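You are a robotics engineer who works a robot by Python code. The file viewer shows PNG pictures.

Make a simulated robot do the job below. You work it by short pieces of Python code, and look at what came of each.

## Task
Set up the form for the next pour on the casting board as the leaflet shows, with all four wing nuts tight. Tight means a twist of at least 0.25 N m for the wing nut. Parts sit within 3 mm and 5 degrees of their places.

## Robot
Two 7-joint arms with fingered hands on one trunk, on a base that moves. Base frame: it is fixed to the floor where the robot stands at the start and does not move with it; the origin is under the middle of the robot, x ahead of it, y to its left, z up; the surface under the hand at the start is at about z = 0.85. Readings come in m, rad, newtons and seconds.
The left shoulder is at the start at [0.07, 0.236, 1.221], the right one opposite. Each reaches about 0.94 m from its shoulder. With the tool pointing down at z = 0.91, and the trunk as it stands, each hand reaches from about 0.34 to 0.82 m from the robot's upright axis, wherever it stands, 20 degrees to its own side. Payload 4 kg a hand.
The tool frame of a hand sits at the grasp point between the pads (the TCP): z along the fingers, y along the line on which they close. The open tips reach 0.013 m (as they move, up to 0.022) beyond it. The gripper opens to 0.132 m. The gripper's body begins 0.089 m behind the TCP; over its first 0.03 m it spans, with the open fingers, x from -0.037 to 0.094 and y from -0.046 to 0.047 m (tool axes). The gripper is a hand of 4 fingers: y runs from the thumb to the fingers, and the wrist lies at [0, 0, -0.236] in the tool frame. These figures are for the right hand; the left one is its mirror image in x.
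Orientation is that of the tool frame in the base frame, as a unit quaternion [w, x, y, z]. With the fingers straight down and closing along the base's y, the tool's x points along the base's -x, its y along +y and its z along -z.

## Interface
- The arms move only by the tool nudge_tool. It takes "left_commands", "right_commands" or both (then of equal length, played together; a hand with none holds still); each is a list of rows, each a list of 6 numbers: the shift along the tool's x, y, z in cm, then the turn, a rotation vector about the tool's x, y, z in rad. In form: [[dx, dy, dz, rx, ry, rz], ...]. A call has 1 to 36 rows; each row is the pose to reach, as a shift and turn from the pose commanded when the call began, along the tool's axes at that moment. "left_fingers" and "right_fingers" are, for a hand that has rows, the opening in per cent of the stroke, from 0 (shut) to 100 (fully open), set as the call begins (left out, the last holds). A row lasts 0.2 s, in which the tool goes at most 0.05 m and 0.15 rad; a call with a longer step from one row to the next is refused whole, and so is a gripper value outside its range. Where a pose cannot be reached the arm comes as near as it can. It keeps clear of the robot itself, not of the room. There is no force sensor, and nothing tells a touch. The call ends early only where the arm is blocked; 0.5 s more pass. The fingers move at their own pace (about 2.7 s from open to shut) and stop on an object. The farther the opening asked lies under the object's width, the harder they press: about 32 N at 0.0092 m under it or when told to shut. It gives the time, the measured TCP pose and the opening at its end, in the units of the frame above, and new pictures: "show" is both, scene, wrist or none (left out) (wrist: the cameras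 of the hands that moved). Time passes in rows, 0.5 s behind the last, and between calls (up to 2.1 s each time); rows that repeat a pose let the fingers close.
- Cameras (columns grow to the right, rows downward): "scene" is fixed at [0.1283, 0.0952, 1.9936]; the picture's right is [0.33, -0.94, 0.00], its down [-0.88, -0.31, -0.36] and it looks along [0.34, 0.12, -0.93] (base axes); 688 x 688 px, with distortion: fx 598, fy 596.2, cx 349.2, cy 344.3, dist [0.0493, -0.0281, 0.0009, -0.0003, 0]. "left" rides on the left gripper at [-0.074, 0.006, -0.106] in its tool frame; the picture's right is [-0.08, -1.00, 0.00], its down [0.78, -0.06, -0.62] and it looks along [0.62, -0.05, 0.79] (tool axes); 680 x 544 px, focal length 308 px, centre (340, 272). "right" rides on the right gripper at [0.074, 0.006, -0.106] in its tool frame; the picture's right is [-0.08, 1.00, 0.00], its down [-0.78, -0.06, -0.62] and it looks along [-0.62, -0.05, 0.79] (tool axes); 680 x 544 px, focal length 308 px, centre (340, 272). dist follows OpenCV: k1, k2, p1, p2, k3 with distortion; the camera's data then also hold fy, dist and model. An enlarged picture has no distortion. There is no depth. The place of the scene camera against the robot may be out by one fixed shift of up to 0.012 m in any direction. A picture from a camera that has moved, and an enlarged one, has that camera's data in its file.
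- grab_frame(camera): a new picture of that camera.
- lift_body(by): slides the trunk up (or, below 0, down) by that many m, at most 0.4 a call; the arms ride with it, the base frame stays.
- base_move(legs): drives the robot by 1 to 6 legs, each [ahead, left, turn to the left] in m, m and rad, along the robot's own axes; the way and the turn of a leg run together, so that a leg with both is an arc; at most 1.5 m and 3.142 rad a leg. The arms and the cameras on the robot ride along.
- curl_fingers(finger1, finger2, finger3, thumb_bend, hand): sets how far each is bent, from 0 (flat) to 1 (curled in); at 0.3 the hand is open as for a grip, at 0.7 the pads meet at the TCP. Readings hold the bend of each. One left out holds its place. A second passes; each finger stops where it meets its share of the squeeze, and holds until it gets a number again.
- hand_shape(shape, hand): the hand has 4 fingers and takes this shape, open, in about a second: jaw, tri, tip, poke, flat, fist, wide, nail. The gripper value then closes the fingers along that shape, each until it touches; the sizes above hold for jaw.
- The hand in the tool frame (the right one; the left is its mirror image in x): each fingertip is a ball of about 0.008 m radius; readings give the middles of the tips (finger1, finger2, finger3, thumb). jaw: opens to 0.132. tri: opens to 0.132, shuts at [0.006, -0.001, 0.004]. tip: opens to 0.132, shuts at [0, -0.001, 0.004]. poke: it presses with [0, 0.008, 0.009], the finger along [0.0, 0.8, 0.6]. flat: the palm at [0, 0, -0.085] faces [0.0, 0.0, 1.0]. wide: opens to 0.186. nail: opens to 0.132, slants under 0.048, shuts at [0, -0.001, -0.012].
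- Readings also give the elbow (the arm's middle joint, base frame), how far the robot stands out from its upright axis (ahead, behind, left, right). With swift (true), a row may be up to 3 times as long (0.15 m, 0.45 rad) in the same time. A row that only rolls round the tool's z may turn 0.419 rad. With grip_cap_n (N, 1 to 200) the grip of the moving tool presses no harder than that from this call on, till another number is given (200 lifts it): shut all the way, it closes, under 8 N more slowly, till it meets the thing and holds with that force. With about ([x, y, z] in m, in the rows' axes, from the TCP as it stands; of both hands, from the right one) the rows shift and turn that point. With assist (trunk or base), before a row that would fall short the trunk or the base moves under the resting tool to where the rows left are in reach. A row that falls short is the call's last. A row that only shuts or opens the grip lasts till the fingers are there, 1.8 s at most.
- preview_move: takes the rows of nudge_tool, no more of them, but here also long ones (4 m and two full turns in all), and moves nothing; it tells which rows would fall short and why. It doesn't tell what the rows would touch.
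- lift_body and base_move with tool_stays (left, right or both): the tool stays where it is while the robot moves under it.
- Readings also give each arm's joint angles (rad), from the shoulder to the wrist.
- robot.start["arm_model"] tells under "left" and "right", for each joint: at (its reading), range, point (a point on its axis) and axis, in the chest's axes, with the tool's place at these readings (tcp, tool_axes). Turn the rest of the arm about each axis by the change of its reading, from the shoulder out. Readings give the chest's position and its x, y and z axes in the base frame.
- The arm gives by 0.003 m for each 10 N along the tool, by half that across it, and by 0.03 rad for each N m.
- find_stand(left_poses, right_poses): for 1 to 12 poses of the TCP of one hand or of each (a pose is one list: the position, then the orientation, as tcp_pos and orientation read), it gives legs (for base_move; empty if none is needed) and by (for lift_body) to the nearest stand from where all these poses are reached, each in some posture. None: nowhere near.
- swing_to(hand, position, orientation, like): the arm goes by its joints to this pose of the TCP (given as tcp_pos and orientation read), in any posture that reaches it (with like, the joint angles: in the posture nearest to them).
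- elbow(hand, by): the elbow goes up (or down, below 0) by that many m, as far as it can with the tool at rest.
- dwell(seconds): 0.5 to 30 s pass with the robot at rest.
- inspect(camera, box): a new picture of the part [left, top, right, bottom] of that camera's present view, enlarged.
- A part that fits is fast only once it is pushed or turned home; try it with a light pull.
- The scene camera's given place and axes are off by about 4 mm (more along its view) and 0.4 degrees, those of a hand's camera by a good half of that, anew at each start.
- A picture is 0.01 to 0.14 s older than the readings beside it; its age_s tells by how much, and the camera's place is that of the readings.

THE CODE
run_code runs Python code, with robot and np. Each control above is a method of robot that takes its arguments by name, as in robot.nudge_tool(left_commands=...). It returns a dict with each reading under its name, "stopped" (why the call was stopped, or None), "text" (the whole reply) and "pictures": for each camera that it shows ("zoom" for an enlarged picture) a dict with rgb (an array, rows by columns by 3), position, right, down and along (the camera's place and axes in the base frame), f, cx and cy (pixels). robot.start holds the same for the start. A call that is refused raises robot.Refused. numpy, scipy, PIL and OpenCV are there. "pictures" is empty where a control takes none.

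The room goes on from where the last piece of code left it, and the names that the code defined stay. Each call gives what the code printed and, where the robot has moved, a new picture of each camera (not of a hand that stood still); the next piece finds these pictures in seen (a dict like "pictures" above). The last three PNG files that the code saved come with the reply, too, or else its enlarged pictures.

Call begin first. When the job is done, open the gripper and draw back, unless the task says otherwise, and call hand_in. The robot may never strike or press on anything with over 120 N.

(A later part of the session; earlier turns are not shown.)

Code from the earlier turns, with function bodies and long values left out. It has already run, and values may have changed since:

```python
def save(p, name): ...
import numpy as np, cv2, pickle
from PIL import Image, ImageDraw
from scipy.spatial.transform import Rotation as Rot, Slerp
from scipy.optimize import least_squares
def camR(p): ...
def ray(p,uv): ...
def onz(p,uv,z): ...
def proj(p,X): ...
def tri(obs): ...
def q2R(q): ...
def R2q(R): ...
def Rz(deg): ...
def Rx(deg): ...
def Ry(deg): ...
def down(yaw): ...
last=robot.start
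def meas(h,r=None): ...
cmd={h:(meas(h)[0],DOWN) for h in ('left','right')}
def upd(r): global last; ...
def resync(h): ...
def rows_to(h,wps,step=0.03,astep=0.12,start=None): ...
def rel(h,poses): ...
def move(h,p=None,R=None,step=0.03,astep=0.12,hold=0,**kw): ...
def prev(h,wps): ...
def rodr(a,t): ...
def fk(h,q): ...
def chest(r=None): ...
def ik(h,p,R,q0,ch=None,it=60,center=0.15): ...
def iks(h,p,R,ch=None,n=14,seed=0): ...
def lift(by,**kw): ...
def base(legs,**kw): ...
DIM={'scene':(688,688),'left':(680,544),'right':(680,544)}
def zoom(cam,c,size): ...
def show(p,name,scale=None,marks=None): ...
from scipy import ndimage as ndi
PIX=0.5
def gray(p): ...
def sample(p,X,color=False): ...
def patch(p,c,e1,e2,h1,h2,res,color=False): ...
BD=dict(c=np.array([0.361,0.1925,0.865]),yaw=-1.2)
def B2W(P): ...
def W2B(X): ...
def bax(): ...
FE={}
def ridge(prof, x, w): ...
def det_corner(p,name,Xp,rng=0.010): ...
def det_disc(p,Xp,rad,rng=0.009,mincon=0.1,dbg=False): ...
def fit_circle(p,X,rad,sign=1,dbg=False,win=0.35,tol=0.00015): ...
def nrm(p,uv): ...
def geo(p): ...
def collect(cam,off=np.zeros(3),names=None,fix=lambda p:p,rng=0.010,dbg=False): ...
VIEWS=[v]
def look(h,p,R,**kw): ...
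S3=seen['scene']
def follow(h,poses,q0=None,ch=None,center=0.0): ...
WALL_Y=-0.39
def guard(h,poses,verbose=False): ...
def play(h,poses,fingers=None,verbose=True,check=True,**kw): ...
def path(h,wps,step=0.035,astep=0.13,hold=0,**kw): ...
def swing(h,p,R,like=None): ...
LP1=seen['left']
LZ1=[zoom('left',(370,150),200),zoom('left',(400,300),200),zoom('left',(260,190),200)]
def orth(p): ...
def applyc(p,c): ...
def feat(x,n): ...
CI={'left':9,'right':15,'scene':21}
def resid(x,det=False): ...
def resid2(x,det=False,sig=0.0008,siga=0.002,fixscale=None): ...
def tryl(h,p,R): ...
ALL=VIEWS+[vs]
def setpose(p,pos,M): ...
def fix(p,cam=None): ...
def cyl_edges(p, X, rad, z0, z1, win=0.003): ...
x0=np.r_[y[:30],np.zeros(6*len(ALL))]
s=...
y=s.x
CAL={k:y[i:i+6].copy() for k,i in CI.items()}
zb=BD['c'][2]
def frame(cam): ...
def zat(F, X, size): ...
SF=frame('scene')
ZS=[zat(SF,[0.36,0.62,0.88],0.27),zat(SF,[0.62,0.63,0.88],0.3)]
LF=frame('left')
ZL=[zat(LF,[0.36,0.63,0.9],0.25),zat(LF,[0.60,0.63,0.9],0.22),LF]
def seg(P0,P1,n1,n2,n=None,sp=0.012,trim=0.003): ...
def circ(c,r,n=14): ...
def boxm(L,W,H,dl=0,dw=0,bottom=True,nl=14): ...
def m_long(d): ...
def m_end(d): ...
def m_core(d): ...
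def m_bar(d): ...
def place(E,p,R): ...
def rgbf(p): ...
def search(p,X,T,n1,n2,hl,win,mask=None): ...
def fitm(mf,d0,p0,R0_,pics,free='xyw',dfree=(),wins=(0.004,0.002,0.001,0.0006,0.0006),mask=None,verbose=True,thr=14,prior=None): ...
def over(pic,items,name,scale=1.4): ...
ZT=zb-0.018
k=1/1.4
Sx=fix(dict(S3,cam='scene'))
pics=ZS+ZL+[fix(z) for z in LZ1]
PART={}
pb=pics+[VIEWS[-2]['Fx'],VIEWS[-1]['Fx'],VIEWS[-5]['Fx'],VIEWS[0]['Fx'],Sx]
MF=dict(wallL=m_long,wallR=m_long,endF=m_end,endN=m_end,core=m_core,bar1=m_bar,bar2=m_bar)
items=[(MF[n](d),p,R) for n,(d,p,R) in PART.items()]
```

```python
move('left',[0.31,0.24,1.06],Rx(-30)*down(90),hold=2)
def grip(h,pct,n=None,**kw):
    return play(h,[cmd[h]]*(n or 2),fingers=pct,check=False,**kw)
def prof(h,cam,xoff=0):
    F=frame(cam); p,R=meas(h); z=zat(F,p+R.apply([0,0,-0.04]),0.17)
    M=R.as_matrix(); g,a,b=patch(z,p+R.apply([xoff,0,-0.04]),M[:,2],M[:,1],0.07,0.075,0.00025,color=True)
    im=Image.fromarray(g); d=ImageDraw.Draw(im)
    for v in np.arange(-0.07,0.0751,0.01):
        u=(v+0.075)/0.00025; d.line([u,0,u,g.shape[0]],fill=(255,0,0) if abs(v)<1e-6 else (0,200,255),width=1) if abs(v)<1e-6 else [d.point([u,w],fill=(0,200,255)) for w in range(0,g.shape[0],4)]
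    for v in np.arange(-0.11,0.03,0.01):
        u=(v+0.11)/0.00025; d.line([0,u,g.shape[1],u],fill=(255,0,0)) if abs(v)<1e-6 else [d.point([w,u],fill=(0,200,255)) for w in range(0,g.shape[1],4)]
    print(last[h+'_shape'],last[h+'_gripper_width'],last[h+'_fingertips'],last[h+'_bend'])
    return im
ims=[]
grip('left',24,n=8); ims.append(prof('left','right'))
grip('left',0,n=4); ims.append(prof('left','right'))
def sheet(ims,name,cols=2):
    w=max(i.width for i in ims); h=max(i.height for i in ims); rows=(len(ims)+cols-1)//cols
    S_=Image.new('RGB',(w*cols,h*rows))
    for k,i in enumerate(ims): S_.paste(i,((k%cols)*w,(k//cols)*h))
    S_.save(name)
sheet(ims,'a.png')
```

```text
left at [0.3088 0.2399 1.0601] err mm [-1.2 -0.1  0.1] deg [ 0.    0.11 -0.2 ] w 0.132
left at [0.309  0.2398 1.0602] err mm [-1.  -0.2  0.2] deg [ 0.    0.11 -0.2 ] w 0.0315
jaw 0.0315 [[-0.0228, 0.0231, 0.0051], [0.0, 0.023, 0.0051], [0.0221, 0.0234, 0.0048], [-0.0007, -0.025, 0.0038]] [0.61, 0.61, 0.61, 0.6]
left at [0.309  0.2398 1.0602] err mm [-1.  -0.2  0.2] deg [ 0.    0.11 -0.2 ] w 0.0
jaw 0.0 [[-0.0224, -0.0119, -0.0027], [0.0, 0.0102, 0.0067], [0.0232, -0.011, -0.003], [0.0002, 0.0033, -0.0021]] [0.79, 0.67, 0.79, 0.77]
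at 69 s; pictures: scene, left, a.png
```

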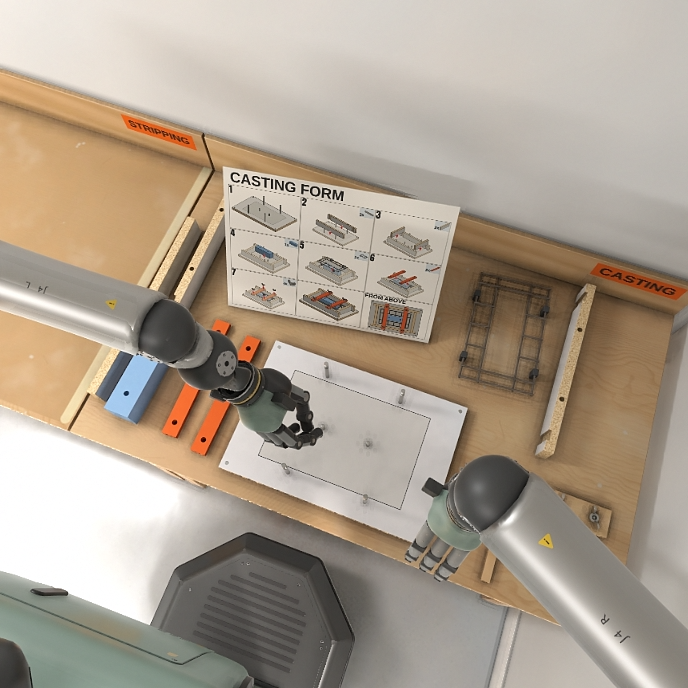

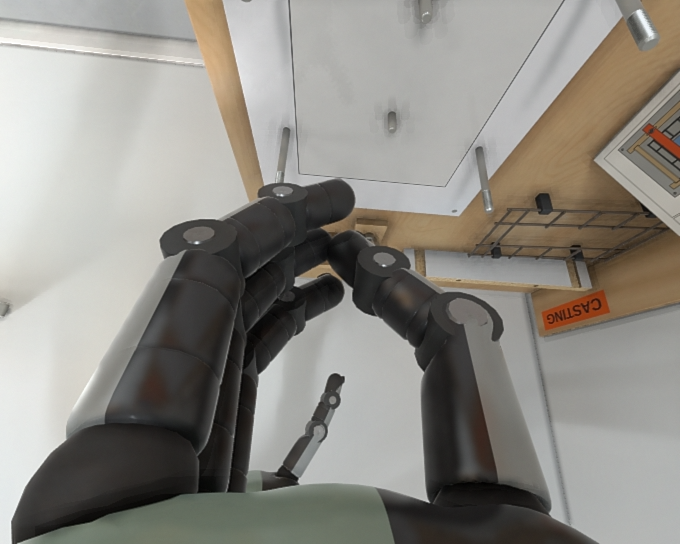

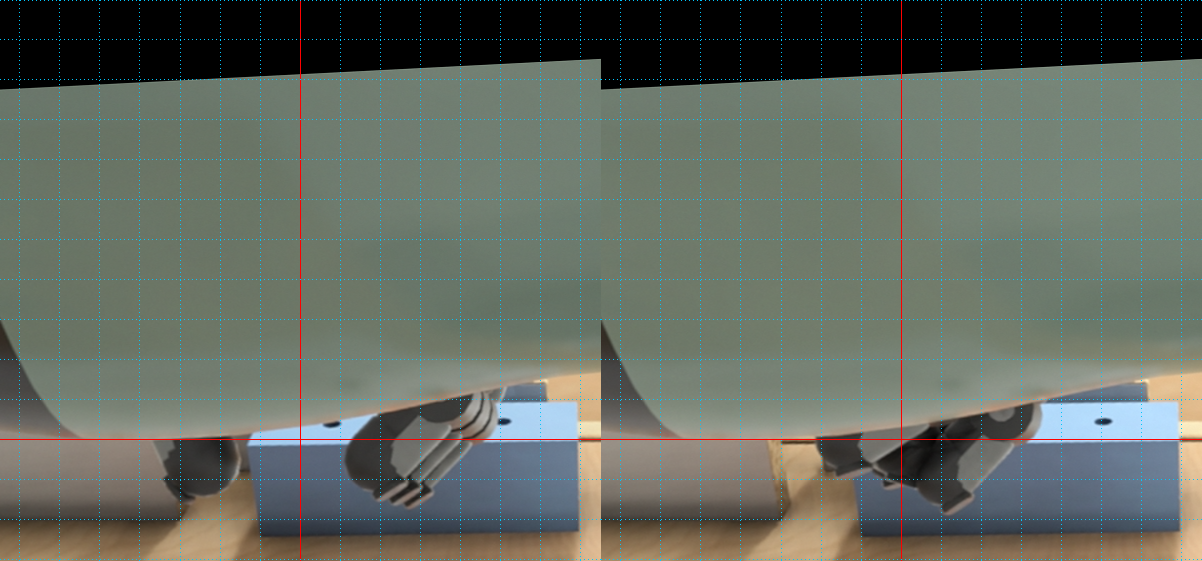

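```python
move('right',[0.30,0.035,1.13],Rx(24)*down(90),hold=1)
print(last['right_elbow'])
ims=[]
ims.append(prof('left','right'))
grip('left',22,n=5); ims.append(prof('left','right'))
grip('left',45,n=5); ims.append(prof('left','right'))
def shape(h,s): return upd(robot.hand_shape(shape=s,hand=h))
shape('left','nail'); grip('left',22,n=10); ims.append(prof('left','right'))
sheet(ims,'a.png'); ims=[]
grip('left',8,n=5); ims.append(prof('left','right'))
shape('left','tip'); grip('left',15,n=10); ims.append(prof('left','right'))
shape('left','tri'); grip('left',15,n=10); ims.append(prof('left','right'))
shape('left','poke'); ims.append(prof('left','right'))
sheet(ims,'b.png')
```

```text
right at [0.3001 0.0338 1.1285] err mm [ 0.1 -1.2 -1.5] deg [ 0.34 -0.03  0.16] w 0.1318
[0.0509, -0.2541, 1.4363]
jaw 0.0 [[-0.0233, -0.003, 0.0016], [-0.0006, 0.011, 0.0084], [0.0233, -0.0027, 0.0017], [0.0002, 0.001, 0.001]] [0.75, 0.67, 0.75, 0.7]
left at [0.3085 0.2401 1.0609] err mm [-1.5  0.1  0.9] deg [ 0.    0.11 -0.2 ] w 0.0287
jaw 0.0287 [[-0.0232, 0.022, 0.0049], [0.0002, 0.0213, 0.0063], [0.0234, 0.0213, 0.0053], [-0.0003, -0.0243, 0.004]] [0.61, 0.61, 0.62, 0.61]
left at [0.3085 0.2401 1.0609] err mm [-1.5  0.1  0.9] deg [ 0.    0.11 -0.2 ] w 0.0586
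jaw 0.0586 [[-0.0227, 0.0377, 0.0056], [-0.0003, 0.0372, 0.0061], [0.0232, 0.0369, 0.0049], [0.0, -0.0395, 0.0035]] [0.52, 0.52, 0.52, 0.52]
left at [0.3085 0.2401 1.0609] err mm [-1.5  0.1  0.9] deg [ 0.    0.11 -0.2 ] w 0.0301
nail 0.0301 [[-0.0227, 0.1028, -0.0123], [-0.0001, 0.0225, -0.0113], [0.0232, 0.0986, -0.0084], [0.0001, -0.0246, -0.0118]] [0.01, 0.66, 0.03, 0.5]
left at [0.3085 0.2401 1.0609] err mm [-1.5  0.1  0.9] deg [ 0.    0.11 -0.2 ] w 0.0105
nail 0.0105 [[-0.023, 0.1011, -0.011], [0.0004, 0.0126, -0.0111], [0.0223, 0.1019, -0.0121], [0.0002, -0.0144, -0.0123]] [0.02, 0.72, 0.01, 0.57]
left at [0.3085 0.2401 1.0609] err mm [-1.5  0.1  0.9] deg [ 0.    0.11 -0.2 ] w 0.0204
tip 0.0204 [[-0.0224, 0.1023, -0.0118], [0.0003, 0.0183, 0.0052], [0.0225, 0.1033, -0.0118], [-0.0002, -0.0195, 0.004]] [0.02, 0.64, 0.0, 0.64]
left at [0.3085 0.2401 1.0609] err mm [-1.5  0.1  0.9] deg [ 0.    0.11 -0.2 ] w 0.0203
tri 0.0203 [[-0.023, 0.0184, 0.0057], [0.0, 0.017, 0.0057], [0.0227, 0.0981, -0.008], [-0.0002, -0.0195, 0.0023]] [0.64, 0.64, 0.04, 0.64]
poke 0.0002 [[-0.0232, 0.0091, -0.0313], [0.0, 0.0113, -0.0294], [0.023, 0.0087, -0.0304], [0.0001, 0.0043, 0.0039]] [0.82, 0.79, 0.81, 0.34]
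at 97 s; pictures: scene, right, a.png, b.png
```

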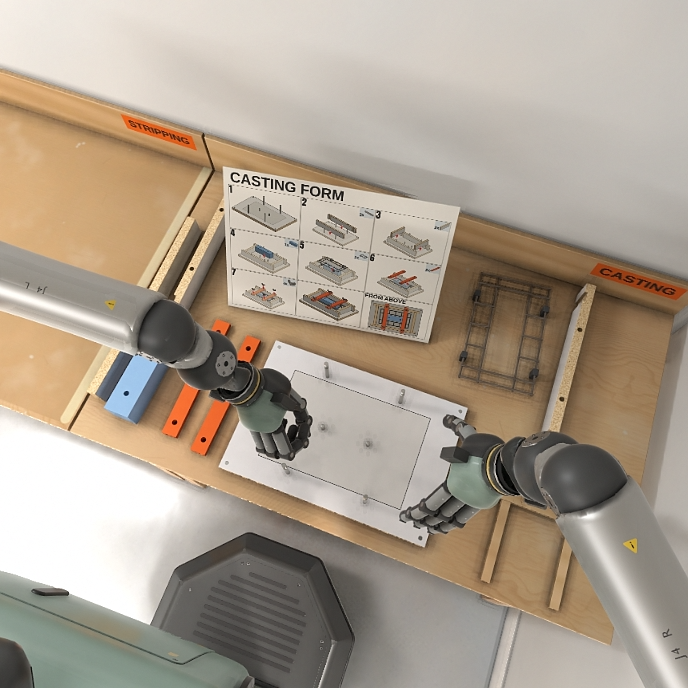

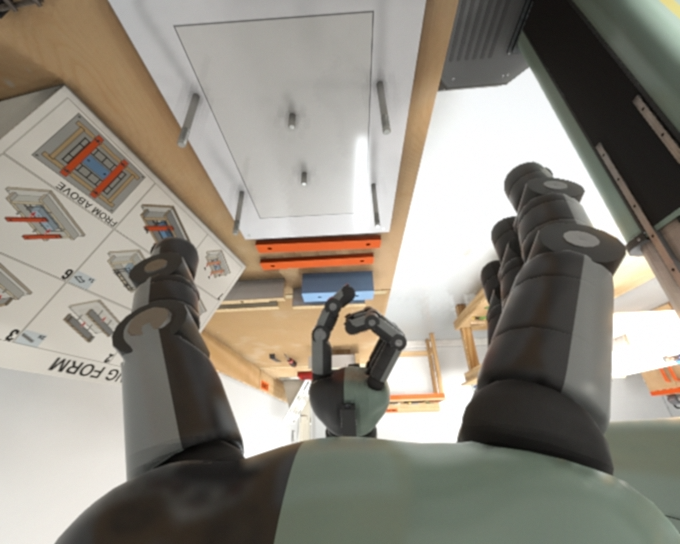

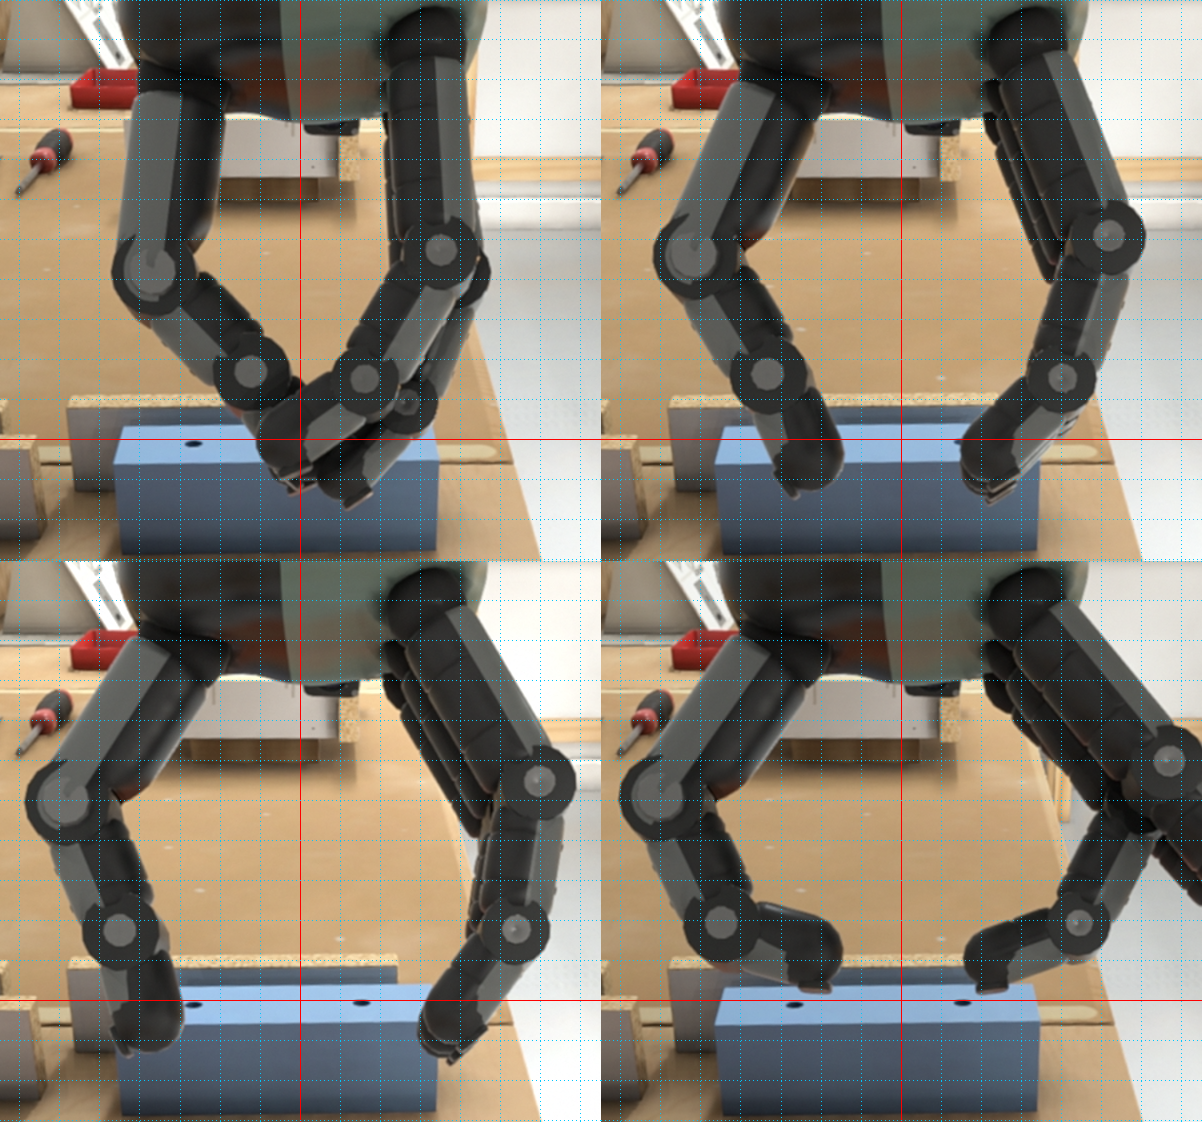

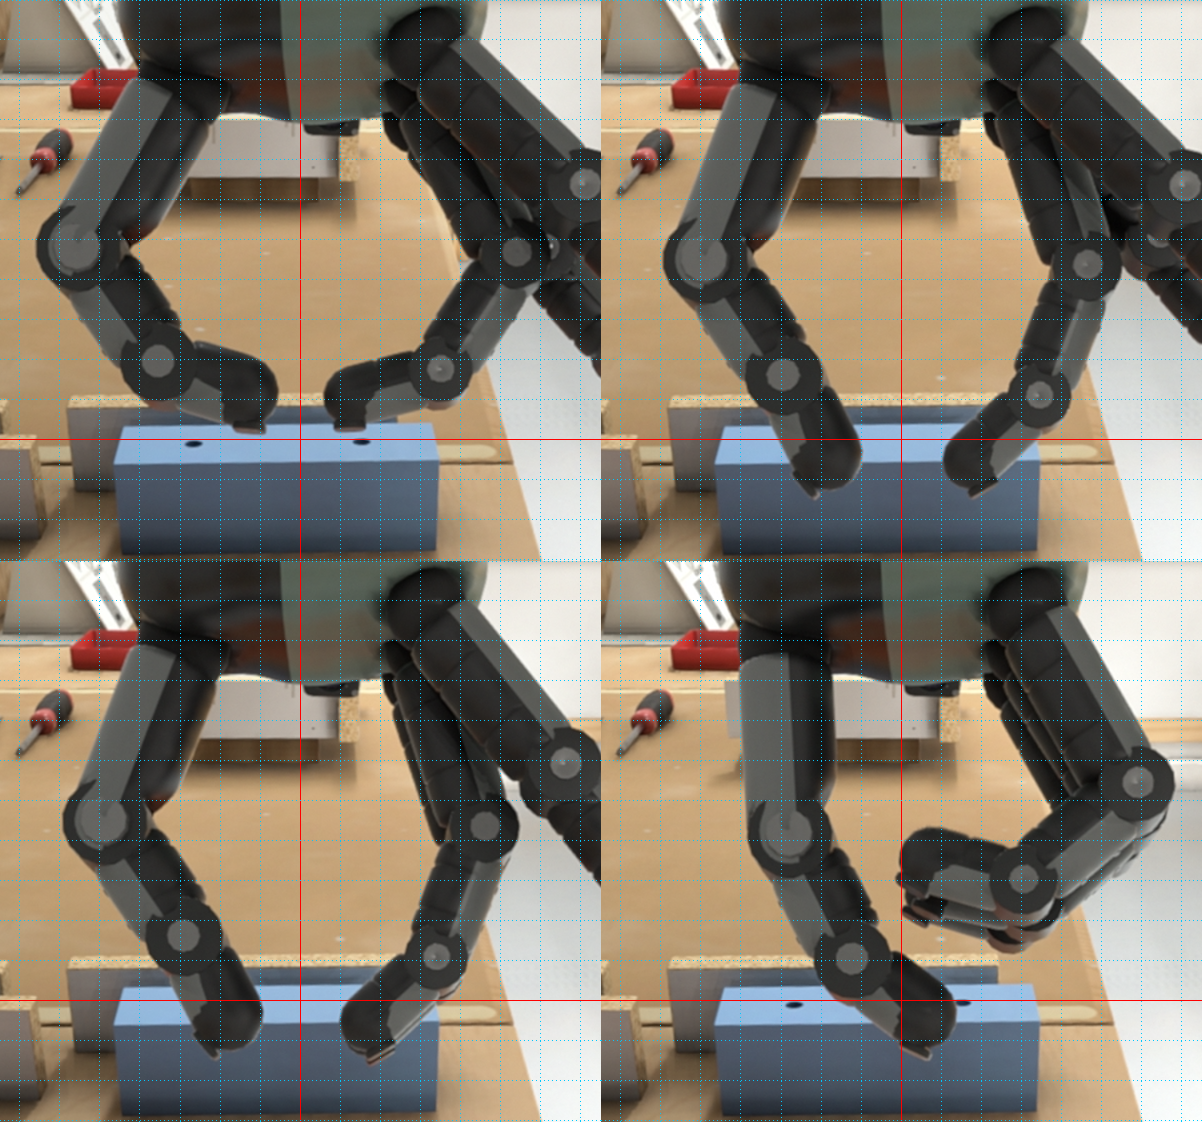

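```python
shape('left','jaw')
LPx=fix(LP1)
print('BL',tri([(Sx,(228.5,302.5)),(LF,(239,238)),(LPx,(348,284))]))
print('TL',tri([(Sx,(223.5,167)),(LPx,(412,490))]))
print('stand',tri([(LF,(270,338)),(LPx,(398,345))]))
R2x=VIEWS[0]['Fx']
print('TR',tri([(Sx,(460,207)),(R2x,(301,437))])); print('BR',tri([(Sx,(429,343)),(R2x,(301,274))]))
move('left',[0.33,0.50,1.10],down(170),fingers=30)
move('right',[0.36,0.0,1.10],down(-25),hold=2)
RF=frame('right'); SF=frame('scene')
print(last['right_elbow'],last['right_joint angles'])
show(RF,'a.png')
```

```text
BL (array([0.5439, 0.5169, 0.8551]), array([0.0018, 0.0029, 0.0014]))
TL (array([0.6882, 0.5356, 1.1149]), array([0.0009, 0.0009]))
stand (array([0.685 , 0.5521, 0.8934]), array([0.0009, 0.0009]))
TR (array([0.7473, 0.1211, 1.1122]), array([0.0003, 0.0003]))
BR (array([0.6014, 0.0989, 0.8456]), array([0.0001, 0.0001]))
left at [0.3311 0.5    1.0997] err mm [ 1.1  0.  -0.3] deg [-0.01 -0.11  0.24] w 0.0401
right at [ 0.3596 -0.0019  1.1008] err mm [-0.4 -1.9  0.8] deg [ 0.09 -0.14 -0.07] w 0.1318
[0.1556, -0.1929, 1.4744] [2.08, 0.951, -2.131, 1.988, -1.328, 0.208, 1.421]
at 105 s; pictures: scene, right, left, a.png
```

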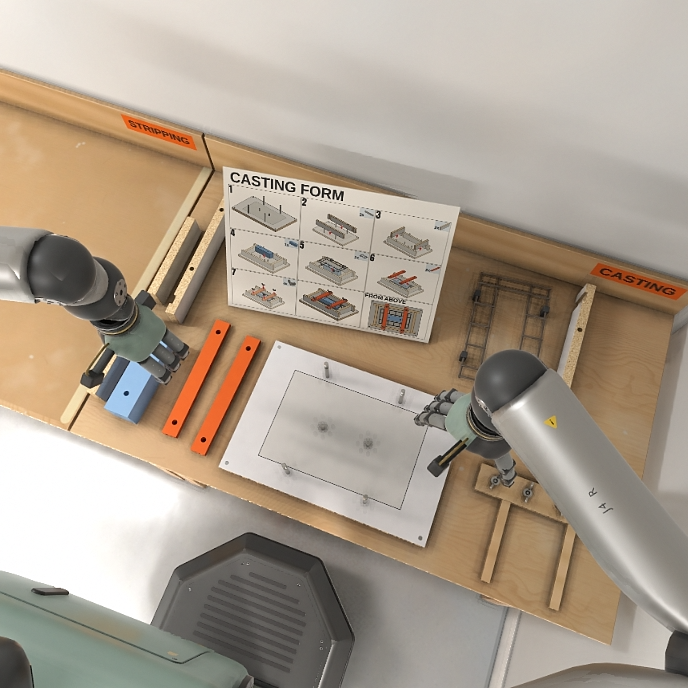

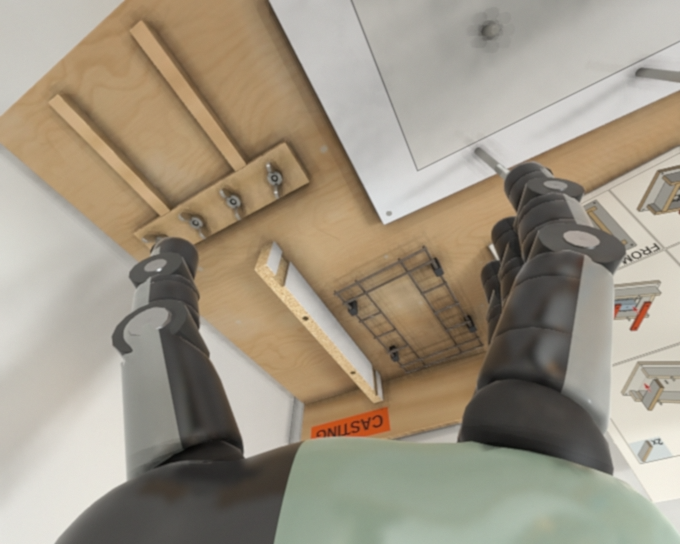

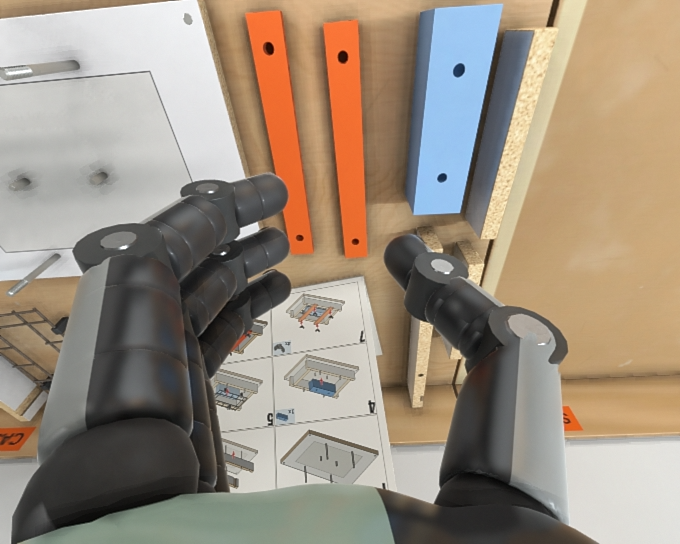

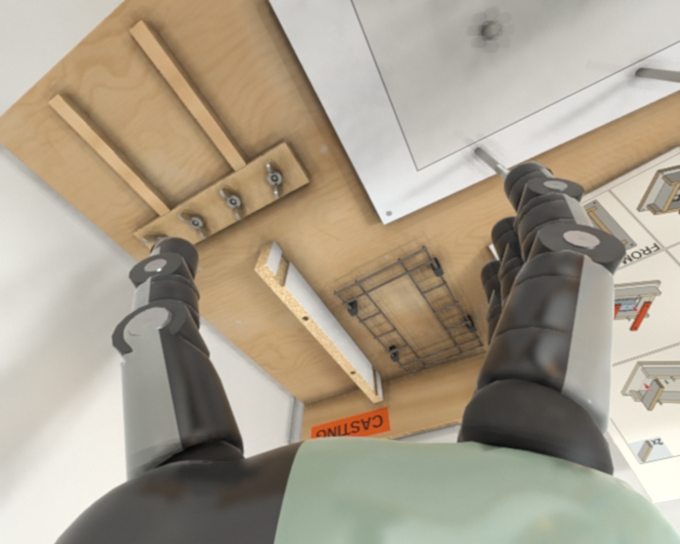

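```python
DL=np.array([0.360,0.0187,0.054,0.0047,0.1397,0.1596,0.006])
zr=[zat(RF,[0.53,-0.175,0.88],0.22),zat(RF,[0.72,-0.175,0.88],0.22),zat(SF,[0.76,-0.175,0.89],0.14)]
h1,h2=onz(Sx,(562,399),0.9035),onz(Sx,(580,329),0.9035); print(h1,h2)
PART['wallR']=fitm(m_long,DL,np.r_[(h1+h2)[:2]/2,0.8495],Rz(np.degrees(np.arctan2(*(h2-h1)[1::-1]))),zr+[Sx,RF,R2x],free='xyzw',dfree=range(7),wins=(0.003,0.002,0.001,0.001,0.0006))
def m_board(d):
    E=[]; a,b=d
    up=[0,0,1]
    for s in (1,-1):
        E+=seg([s*a,-b,0],[s*a,b,0],up,up,26)+seg([-a,s*b,0],[a,s*b,0],up,up,18)
    for n in FE:
        if n[0]=='D': E+=circ(FE[n],0.0038,8)
    return np.array(E)
print('board',fitm(m_board,[0.135,0.2],BD['c'],Rz(BD['yaw']),[v['Fx'] for v in ALL],free='xyzw',dfree=[0,1],wins=(0.001,0.001,0.0006)))
OUT=[]
for s_ in (1,-1):
    a,b=FE['CFL'][:2]; up=[0,0,1]
    OUT+=seg([s_*a,-b,0],[s_*a,b,0],up,up,20)+seg([-a,s_*b,0],[a,s_*b,0],up,up,14)
OUT=np.array(OUT)
def search_ridge(p,X,T,hl,win,wd=0.0006):
    V=X-p['position']; V/=np.linalg.norm(V,axis=1)[:,None]; N=np.cross(T,V); N/=np.linalg.norm(N,axis=1)[:,None]
    pxm=(X-p['position'])@p['along']/p['f']; sig=np.maximum(pxm*0.9,wd*0.7); w=np.maximum(win,pxm)+3*sig
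    ss=np.linspace(-1,1,61); tt=np.linspace(-1,1,9)
    P=X[:,None,None,:]+(w[:,None]*ss)[:,:,None,None]*N[:,None,None,:]+(hl[:,None]*tt)[:,None,:,None]*T[:,None,None,:]
    g=sample(p,P.reshape(len(X),-1,3)).reshape(len(X),61,9).mean(2); off=np.zeros(len(X)); st=np.zeros(len(X))
    for i in np.where((V@p['along']>0.2)&~np.isnan(g).any(1))[0]:
        sg=sig[i]/(w[i]/30); gg=ndi.gaussian_filter1d(g[i],sg,mode='nearest'); d=ndi.gaussian_filter1d(g[i],sg,order=2,mode='nearest')*sg*sg*4
        lim=w[i]-2.5*sig[i]; j=(d*(np.abs(ss*w[i])<=lim)).argmax(); k=int(2.5*sg)
        if j-k<0 or j+k>60 or d[j]<d[j-1] or d[j]<d[j+1]: continue
        if min(gg[j-k],gg[j+k])-gg[j]<0.5*(max(gg[j-k],gg[j+k])-gg[j]): continue
        den=d[j-1]-2*d[j]+d[j+1]; off[i]=ss[j]*w[i]+0.5*(d[j-1]-d[j+1])/den*w[i]/30; st[i]=d[j]
    return off,N,st,pxm
REF=[]   # placed parts (E,p,R) that serve as further reference
DB=[0.135,0.2]
def locate_pics(pics,sig=0.0008,siga=0.0012,verbose=True,wins=(0.0025,0.0012,0.0006),mask=None):
    pos0=np.array(pics[0]['position']); M0=camR(pics[0]); tot=np.zeros(6)
    items=[place(m_board(DB),BD['c'],Rz(BD['yaw']))]+[place(*r) for r in REF]; O_=place(OUT,BD['c'],Rz(BD['yaw']))
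    for win in wins:
        pos=pos0+tot[:3]; M=M0@Rot.from_rotvec(tot[3:]).as_matrix().T; pics=[setpose(p,pos,M) for p in pics]
        XX=[];NN=[];OO=[];WW=[]
        for p in pics:
            for it in items:
                off,N,st,pxm=search(p,*it,win,mask); ok=st>25; XX+=list(it[0][ok]);NN+=list(N[ok]);OO+=list(off[ok]);WW+=list(1/np.hypot(0.0002,0.3*pxm[ok]))
            off,N,st,pxm=search_ridge(p,O_[0],O_[1],O_[4],win); ok=st>12; XX+=list(O_[0][ok]);NN+=list(N[ok]);OO+=list(off[ok]);WW+=list(1/np.hypot(0.0001,0.2*pxm[ok]))
        XX,NN,OO,WW=map(np.array,(XX,NN,OO,WW))
        if len(XX)<6: print('locate: too few'); return pics
        J=-np.c_[NN,np.cross(XX-pos,NN)]; Pw=np.diag([sig**-2]*3+[siga**-2]*3); v=np.zeros(6); c=max(win/4,0.00018)
        for it in range(15):
            r_=J@v-OO; ww=WW**2/(1+(r_/(c*(3 if it<3 else 1)))**2)**(1 if it<8 else 2)
            A=J.T@(J*ww[:,None])+Pw; v=np.linalg.solve(A,J.T@(ww*OO)-Pw@tot)
        tot+=v; r_=J@v-OO
    pos=pos0+tot[:3]; M=M0@Rot.from_rotvec(tot[3:]).as_matrix().T
    if verbose: print('loc',pics[0].get('cam'),(tot[:3]*1000).round(2),np.degrees(tot[3:]).round(3),'inl',int((np.abs(r_)<0.0003).sum()),len(r_),'sd',(np.sqrt(np.diag(np.linalg.inv(A)))[:3]*1000).round(2))
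    return [setpose(p,pos,M) for p in pics]
for v in ALL[::2]:
    q=locate_pics([fix(v['F'])],verbose=False)[0]; X=B2W([0,0,0.08]); d=ray(q,proj(v['Fx'],X)[0])
    print(v['cam'],((q['position']-v['Fx']['position'])*1000).round(2),'err at stud height',(np.cross(X-d[0],d[1])*1000).round(2),(proj(q,X)-proj(v['Fx'],X)).round(2))
over(zr[0],[(m_long(PART['wallR'][0]),)+PART['wallR'][1:]],'a.png');
```

```text
[ 0.5517 -0.1652  0.9035] [ 0.7026 -0.1678  0.9035]
fit p [ 0.6275 -0.1672  0.8458] eul [ 0.    0.   -1.01] d [360.7   18.37  55.18   4.76 139.83 159.72   5.17] inl [(90, 99), (77, 88), (52, 60), (53, 124), (65, 120), (15, 53)] sd [0.1  0.07 0.16 0.03 0.23 0.06 0.12 0.04 0.15 0.12 0.17]
fit p [0.3576 0.1926 0.8666] eul [ 0.    0.   -1.07] d [135.05 200.05] inl [(75, 114), (85, 97), (52, 62), (71, 84), (59, 78), (48, 75), (78, 97), (70, 108), (84, 100), (54, 63), (65, 76), (70, 80), (85, 92), (89, 96), (51, 79), (55, 60), (93, 99), (51, 57), (71, 111)] sd [0.02 0.03 0.06 0.02 0.03 0.05]
board (array([0.1351, 0.2001]), array([0.3576, 0.1926, 0.8666]), Rotation.from_matrix(array([[ 0.9998,  0.0187,  0.    ],
                            [-0.0187,  0.9998, -0.    ],
                            [-0.    ,  0.    ,  1.    ]])))
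right [ 0.02 -0.11  0.42] err at stud height [-0.05 -0.03 -0.02] [[ 0.04 -0.02]]
right [-0.01 -0.11  0.21] err at stud height [-0.04 -0.1  -0.02] [[ 0.06 -0.15]]
right [-0.06  0.24  0.2 ] err at stud height [ 0.1  -0.06 -0.01] [[-0.03 -0.16]]
right [ 0.12 -0.12  0.05] err at stud height [-0.02 -0.    0.01] [[-0.02  0.01]]
left [0.12 0.29 0.09] err at stud height [ 0.05 -0.06  0.04] [[-0.06 -0.07]]
left [ 0.01 -0.14  0.11] err at stud height [-0.04 -0.06 -0.01] [[ 0.1  -0.03]]
left [-0.07 -0.    0.15] err at stud height [-0.07 -0.02  0.01] [[-0.02 -0.08]]
left [-0.36 -0.01  0.4 ] err at stud height [-0.2   0.08 -0.12] [[ 0.17 -0.2 ]]
left [ 0.11 -0.12  0.26] err at stud height [-0.1  -0.1   0.02] [[ 0.12 -0.11]]
scene [-0.19 -0.06  0.82] err at stud height [ 0.09 -0.13  0.01] [[0.02 0.09]]
at 105 s; pictures: a.png
```

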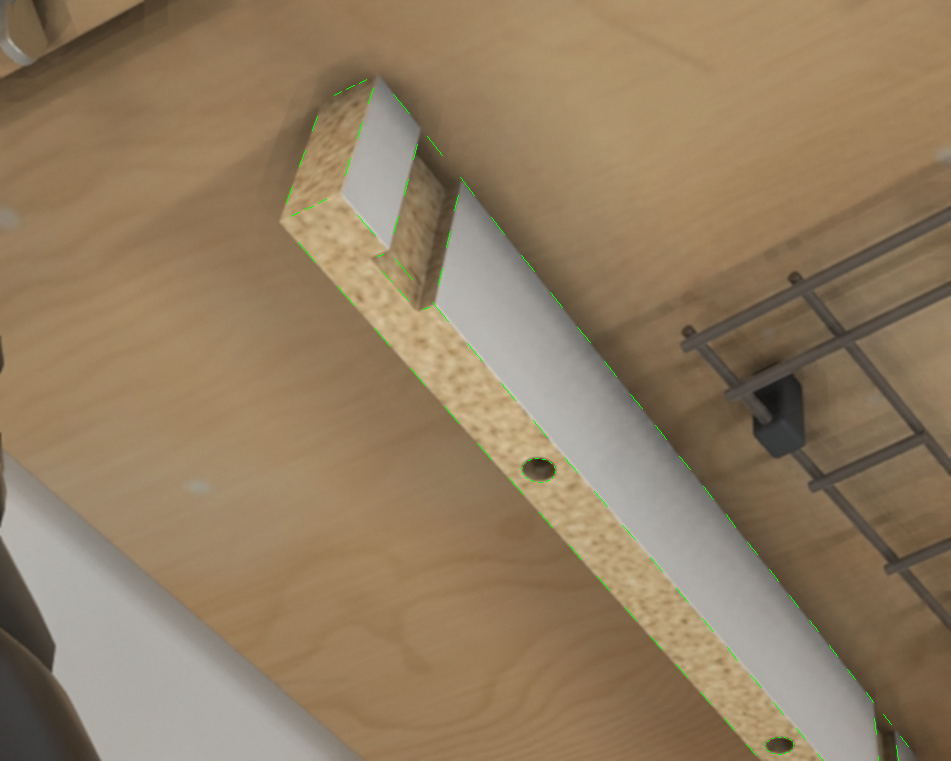

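```python
print('leg',onz(Sx,(207,488),0),onz(Sx,(180,477),0),onz(Sx,(484,598),0),onz(Sx,(500,605),0))
def standeval(h,targets,b,q0=None):
    ch=(np.array([b[0]+0.003,b[1]+0.002,b[3]]),Rz(np.degrees(b[2])).as_matrix()); out=[]
    for p,R in targets:
        best=None
        for j7 in (-1.5,1.5):
            q,e,mg,el=ik(h,p,R,[1.7,0.4,-2.0,1.4,-1.1,0.3,j7],ch,it=25,center=0.05)
            if best is None or (e-0.01*mg.min())<(best[1]-0.01*best[2].min()): best=(q,e,mg,el)
        out.append(best)
    return out
T=[([0.627,-0.167,0.897],down(-1)),([0.627,-0.167,1.0],down(-1)),([0.457,0.191,1.0],down(89)),([0.457,0.191,0.915],down(89))]
for b in [(-0.05,0.2,0,1.38),(-0.03,0.15,0,1.38),(-0.05,0.2,-0.3,1.38),(-0.05,0.2,0,1.30),(-0.05,0.15,0,1.30),(-0.05,0.15,0.2,1.33),(-0.08,0.15,0,1.30),(-0.05,0.25,0,1.30)]:
    o=standeval('right',T,b); print(b,[(round(e,3),round(mg.min(),2),round(el[1],2),round(q[3],2)) for q,e,mg,el in o])
```

```text
leg [0.231 0.632 0.   ] [0.2342 0.7295 0.    ] [ 0.2142 -0.2944  0.    ] [ 0.2119 -0.3442  0.    ]
(-0.05, 0.2, 0, 1.38) [(np.float64(0.0), np.float64(0.32), np.float64(-0.11), np.float64(0.41)), (np.float64(0.0), np.float64(0.27), np.float64(-0.16), np.float64(0.81)), (np.float64(0.0), np.float64(0.39), np.float64(-0.04), np.float64(1.62)), (np.float64(0.0), np.float64(0.34), np.float64(-0.03), np.float64(1.49))]
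(-0.03, 0.15, 0, 1.38) [(np.float64(0.0), np.float64(0.35), np.float64(-0.2), np.float64(0.83)), (np.float64(0.0), np.float64(0.34), np.float64(-0.22), np.float64(1.04)), (np.float64(0.0), np.float64(0.37), np.float64(-0.05), np.float64(1.58)), (np.float64(0.0), np.float64(0.33), np.float64(-0.04), np.float64(1.44))]
(-0.05, 0.2, -0.3, 1.38) [(np.float64(0.221), np.float64(0.0), np.float64(-0.13), np.float64(0.44)), (np.float64(0.196), np.float64(0.0), np.float64(-0.08), np.float64(0.31)), (np.float64(0.0), np.float64(0.14), np.float64(-0.03), np.float64(1.2)), (np.float64(0.0), np.float64(0.11), np.float64(-0.02), np.float64(1.02))]
(-0.05, 0.2, 0, 1.3) [(np.float64(0.0), np.float64(0.27), np.float64(-0.16), np.float64(0.77)), (np.float64(0.0), np.float64(0.22), np.float64(-0.17), np.float64(0.88)), (np.float64(0.0), np.float64(0.44), np.float64(-0.05), np.float64(1.68)), (np.float64(0.0), np.float64(0.39), np.float64(-0.04), np.float64(1.61))]
(-0.05, 0.15, 0, 1.3) [(np.float64(0.0), np.float64(0.31), np.float64(-0.19), np.float64(0.85)), (np.float64(0.0), np.float64(0.26), np.float64(-0.2), np.float64(0.96)), (np.float64(0.0), np.float64(0.38), np.float64(-0.05), np.float64(1.57)), (np.float64(0.0), np.float64(0.35), np.float64(-0.04), np.float64(1.5))]
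(-0.05, 0.15, 0.2, 1.33) [(np.float64(0.0), np.float64(0.38), np.float64(-0.23), np.float64(1.11)), (np.float64(0.0), np.float64(0.25), np.float64(-0.24), np.float64(1.22)), (np.float64(0.0), np.float64(0.42), np.float64(-0.06), np.float64(1.76)), (np.float64(0.0), np.float64(0.37), np.float64(-0.04), np.float64(1.67))]
(-0.08, 0.15, 0, 1.3) [(np.float64(0.0), np.float64(0.17), np.float64(-0.13), np.float64(0.45)), (np.float64(0.0), np.float64(0.15), np.float64(-0.14), np.float64(0.54)), (np.float64(0.0), np.float64(0.35), np.float64(-0.04), np.float64(1.45)), (np.float64(0.0), np.float64(0.32), np.float64(-0.03), np.float64(1.37))]
(-0.05, 0.25, 0, 1.3) [(np.float64(0.0), np.float64(0.24), np.float64(-0.1), np.float64(0.45)), (np.float64(0.0), np.float64(0.16), np.float64(-0.12), np.float64(0.75)), (np.float64(0.0), np.float64(0.41), np.float64(-0.04), np.float64(1.77)), (np.float64(0.0), np.float64(0.36), np.float64(-0.03), np.float64(1.7))]
at 105 s; pictures: none, as the robot has not moved
```

```python
def goto(x,y,th=0.0,**kw):
    bx,by,bt=last['robot x, y, heading']; d=Rz(-np.degrees(bt)).apply([x-bx,y-by,0]); dt=th-bt
    if 'tool_stays' not in kw:
        for k in ('right_elbow','right_tcp_pos','left_tcp_pos'):
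            e=Rz(np.degrees(dt)).apply(np.array(last[k])-[bx,by,0])+[x,y,0]
            if e[1]<WALL_Y+0.125: raise RuntimeError('base guard %s %s'%(k,e))
    before={h:cmd[h] for h in cmd}
    r=base([[float(d[0]),float(d[1]),float(dt)]],**kw); print('elbowR',last['right_elbow']); return r
move('right',[0.40,0.13,1.12],down(0),fingers=36)
move('left',[0.28,0.55,1.10],down(170))
goto(-0.03,0.20)
path('right',[([0.60,-0.15,1.05],down(-1)),([0.627,-0.167,1.0],down(-1))],step=0.025,hold=2)
print(last['right_elbow'],last['right_joint angles'])
RF=frame('right'); zr=[zat(RF,[0.55,-0.167,0.9],0.1),zat(RF,[0.72,-0.167,0.9],0.16),RF]
d,p,R=PART['wallR']
PART['wallR']=fitm(m_long,DL,[p[0],p[1],0.849],R,zr,free='xyzw')
over(RF,[(m_long(DL),)+PART['wallR'][1:]],'a.png');
```

```text
right at [0.3994 0.1266 1.1206] err mm [-0.6 -3.4  0.6] deg [-0.11 -0.   -0.  ] w 0.0445
left at [0.2804 0.5505 1.1018] err mm [0.4 0.5 1.8] deg [-0.13 -0.22  0.13] w 0.0401
base [-0.0292, 0.1987, 0.003] out [0.569, 0.288, 0.567, 0.486]
elbowR [0.316, -0.2037, 1.4978]
right at [ 0.6279 -0.1658  0.9998] err mm [ 0.9  1.2 -0.2] deg [-0.12 -0.11  0.2 ] w 0.0474
[0.3484, -0.1957, 1.4073] [1.691, 0.559, -2.169, 0.977, -1.164, 0.374, 0.485]
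fit p [ 0.6258 -0.1663  0.8477] eul [ 0.    0.   -0.97] d  inl [(22, 24), (31, 41), (25, 67)] sd [0.05 0.04 0.11 0.04]
at 114 s; pictures: scene, right, left, a.png
```

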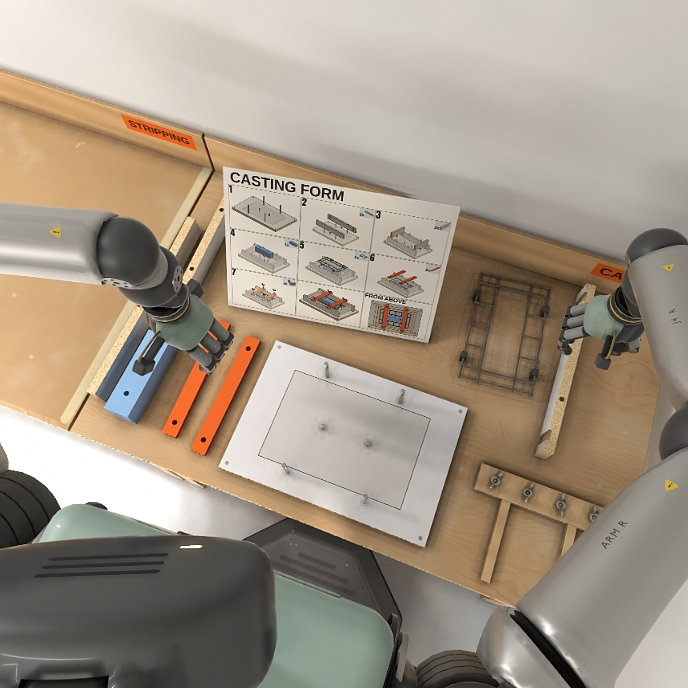

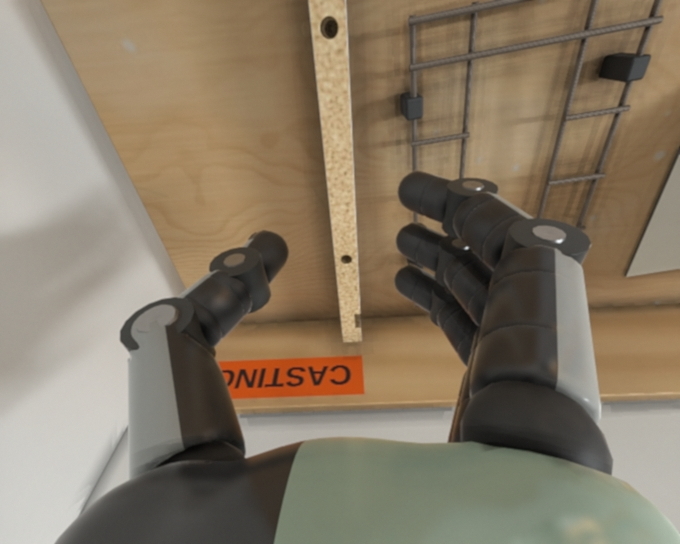

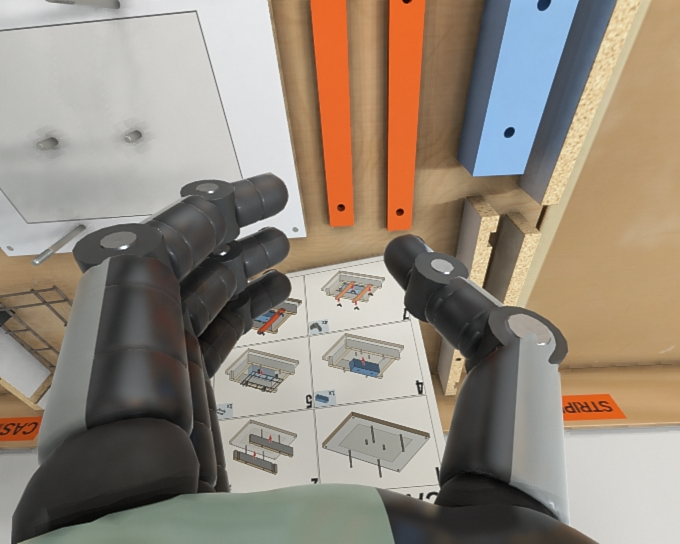

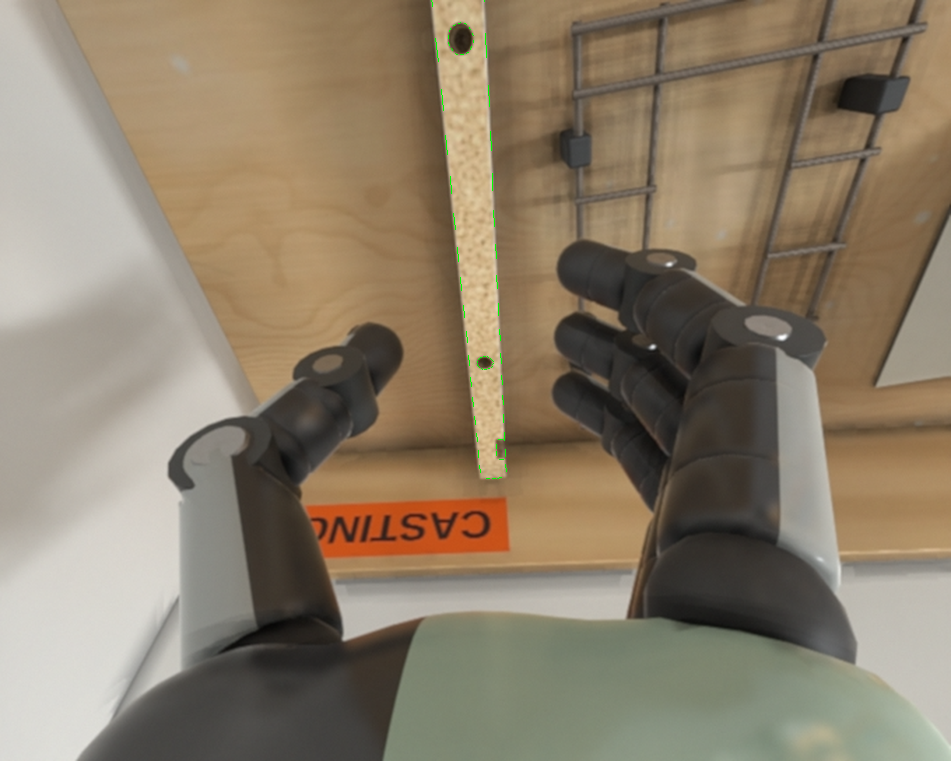

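```python
def settle(h,p,R=None,n=1,tol=0.0012):
    # correct for drift between my record of the commanded pose and the real one
    a,A=meas(h); e=np.array(p)-a
    return e
d,p,R=PART['wallR']; yw=R.as_euler('xyz',degrees=True)[2]
G=np.array([p[0],p[1]+0.0007,0.8925])
move('right',G+[0,0,0.03],down(yw),step=0.02,hold=1)
move('right',G,down(yw),step=0.012,hold=1)
RF=frame('right'); fitm(m_long,DL,p,R,[RF],free='xyzw'); print(RF['position'])
grip('right',17,n=4); print(last['right_fingertips'])
grip('right',0,n=5); print(last['right_fingertips'])
show(frame('right'),'a.png')
move('right',G+[0,0,0.02],step=0.006,hold=2); print(last['right_fingertips'])
```

```text
right at [ 0.6265 -0.1658  0.9239] err mm [ 0.7 -0.2  1.4] deg [-0.12 -0.11  0.17] w 0.0474
right at [ 0.6259 -0.1656  0.8942] err mm [0.1 0.  1.7] deg [-0.11  0.    0.17] w 0.0474
fit p [ 0.6267 -0.1674  0.8483] eul [ 0.    0.   -1.12] d  inl [(41, 60)] sd [0.07 0.05 0.16 0.07]
[ 0.5521 -0.1585  1.002 ]
right at [ 0.6254 -0.166   0.8944] err mm [-0.4 -0.4  1.9] deg [-0.12 -0.11  0.17] w 0.0215
[[0.0236, 0.0185, 0.0049], [0.0005, 0.0193, 0.0047], [-0.023, 0.0175, 0.0049], [0.0005, -0.0194, 0.003]]
right at [ 0.6255 -0.1659  0.894 ] err mm [-0.3 -0.3  1.5] deg [-0.12 -0.11  0.17] w 0.0124
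[[0.0225, 0.0138, 0.0065], [0.0006, 0.0137, 0.0065], [-0.0238, 0.0135, 0.0041], [-0.0001, -0.0156, 0.003]]
right at [ 0.626  -0.1663  0.9122] err mm [ 0.2 -0.7 -0.3] deg [-0.12 -0.11  0.17] w 0.0125
[[0.0225, 0.0138, 0.0065], [0.0006, 0.0137, 0.0065], [-0.0238, 0.0135, 0.0041], [-0.0001, -0.0156, 0.003]]
at 123 s; pictures: scene, right, a.png
```

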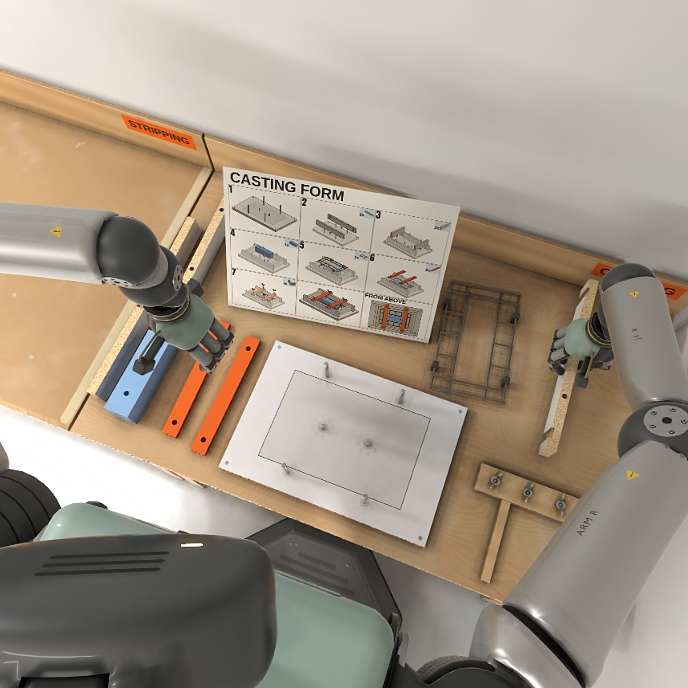

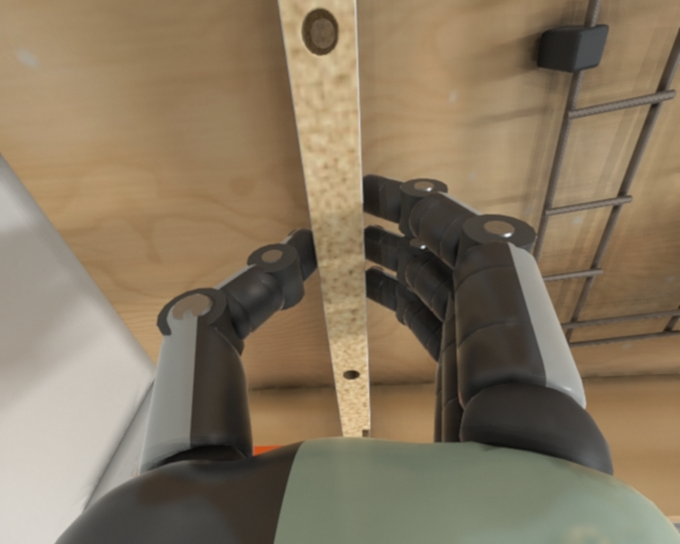

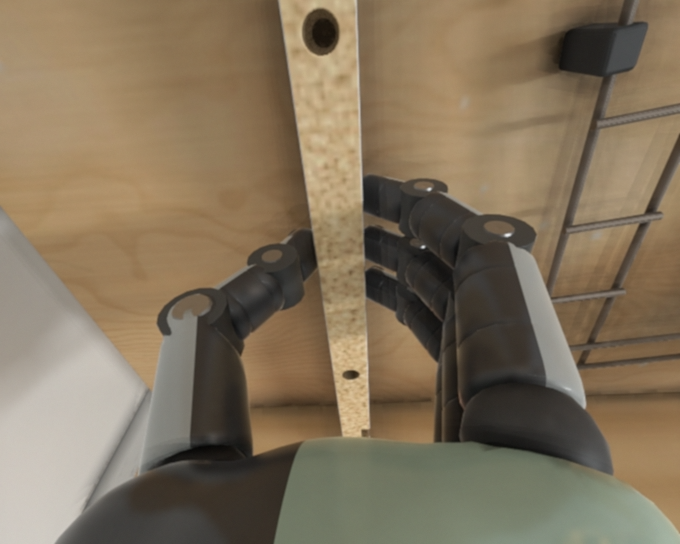

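```python
SF=frame('scene')
z=zat(SF,[0.66,0.03,0.87],0.33); show(z,'a.png',1.5)
d=np.abs(SF['rgb'].astype(float)-S3['rgb'].astype(float)).mean(2)
Image.fromarray(np.clip(d*4,0,255).astype(np.uint8)).save('b.png')
```

```text
at 123 s; pictures: a.png, b.png
```

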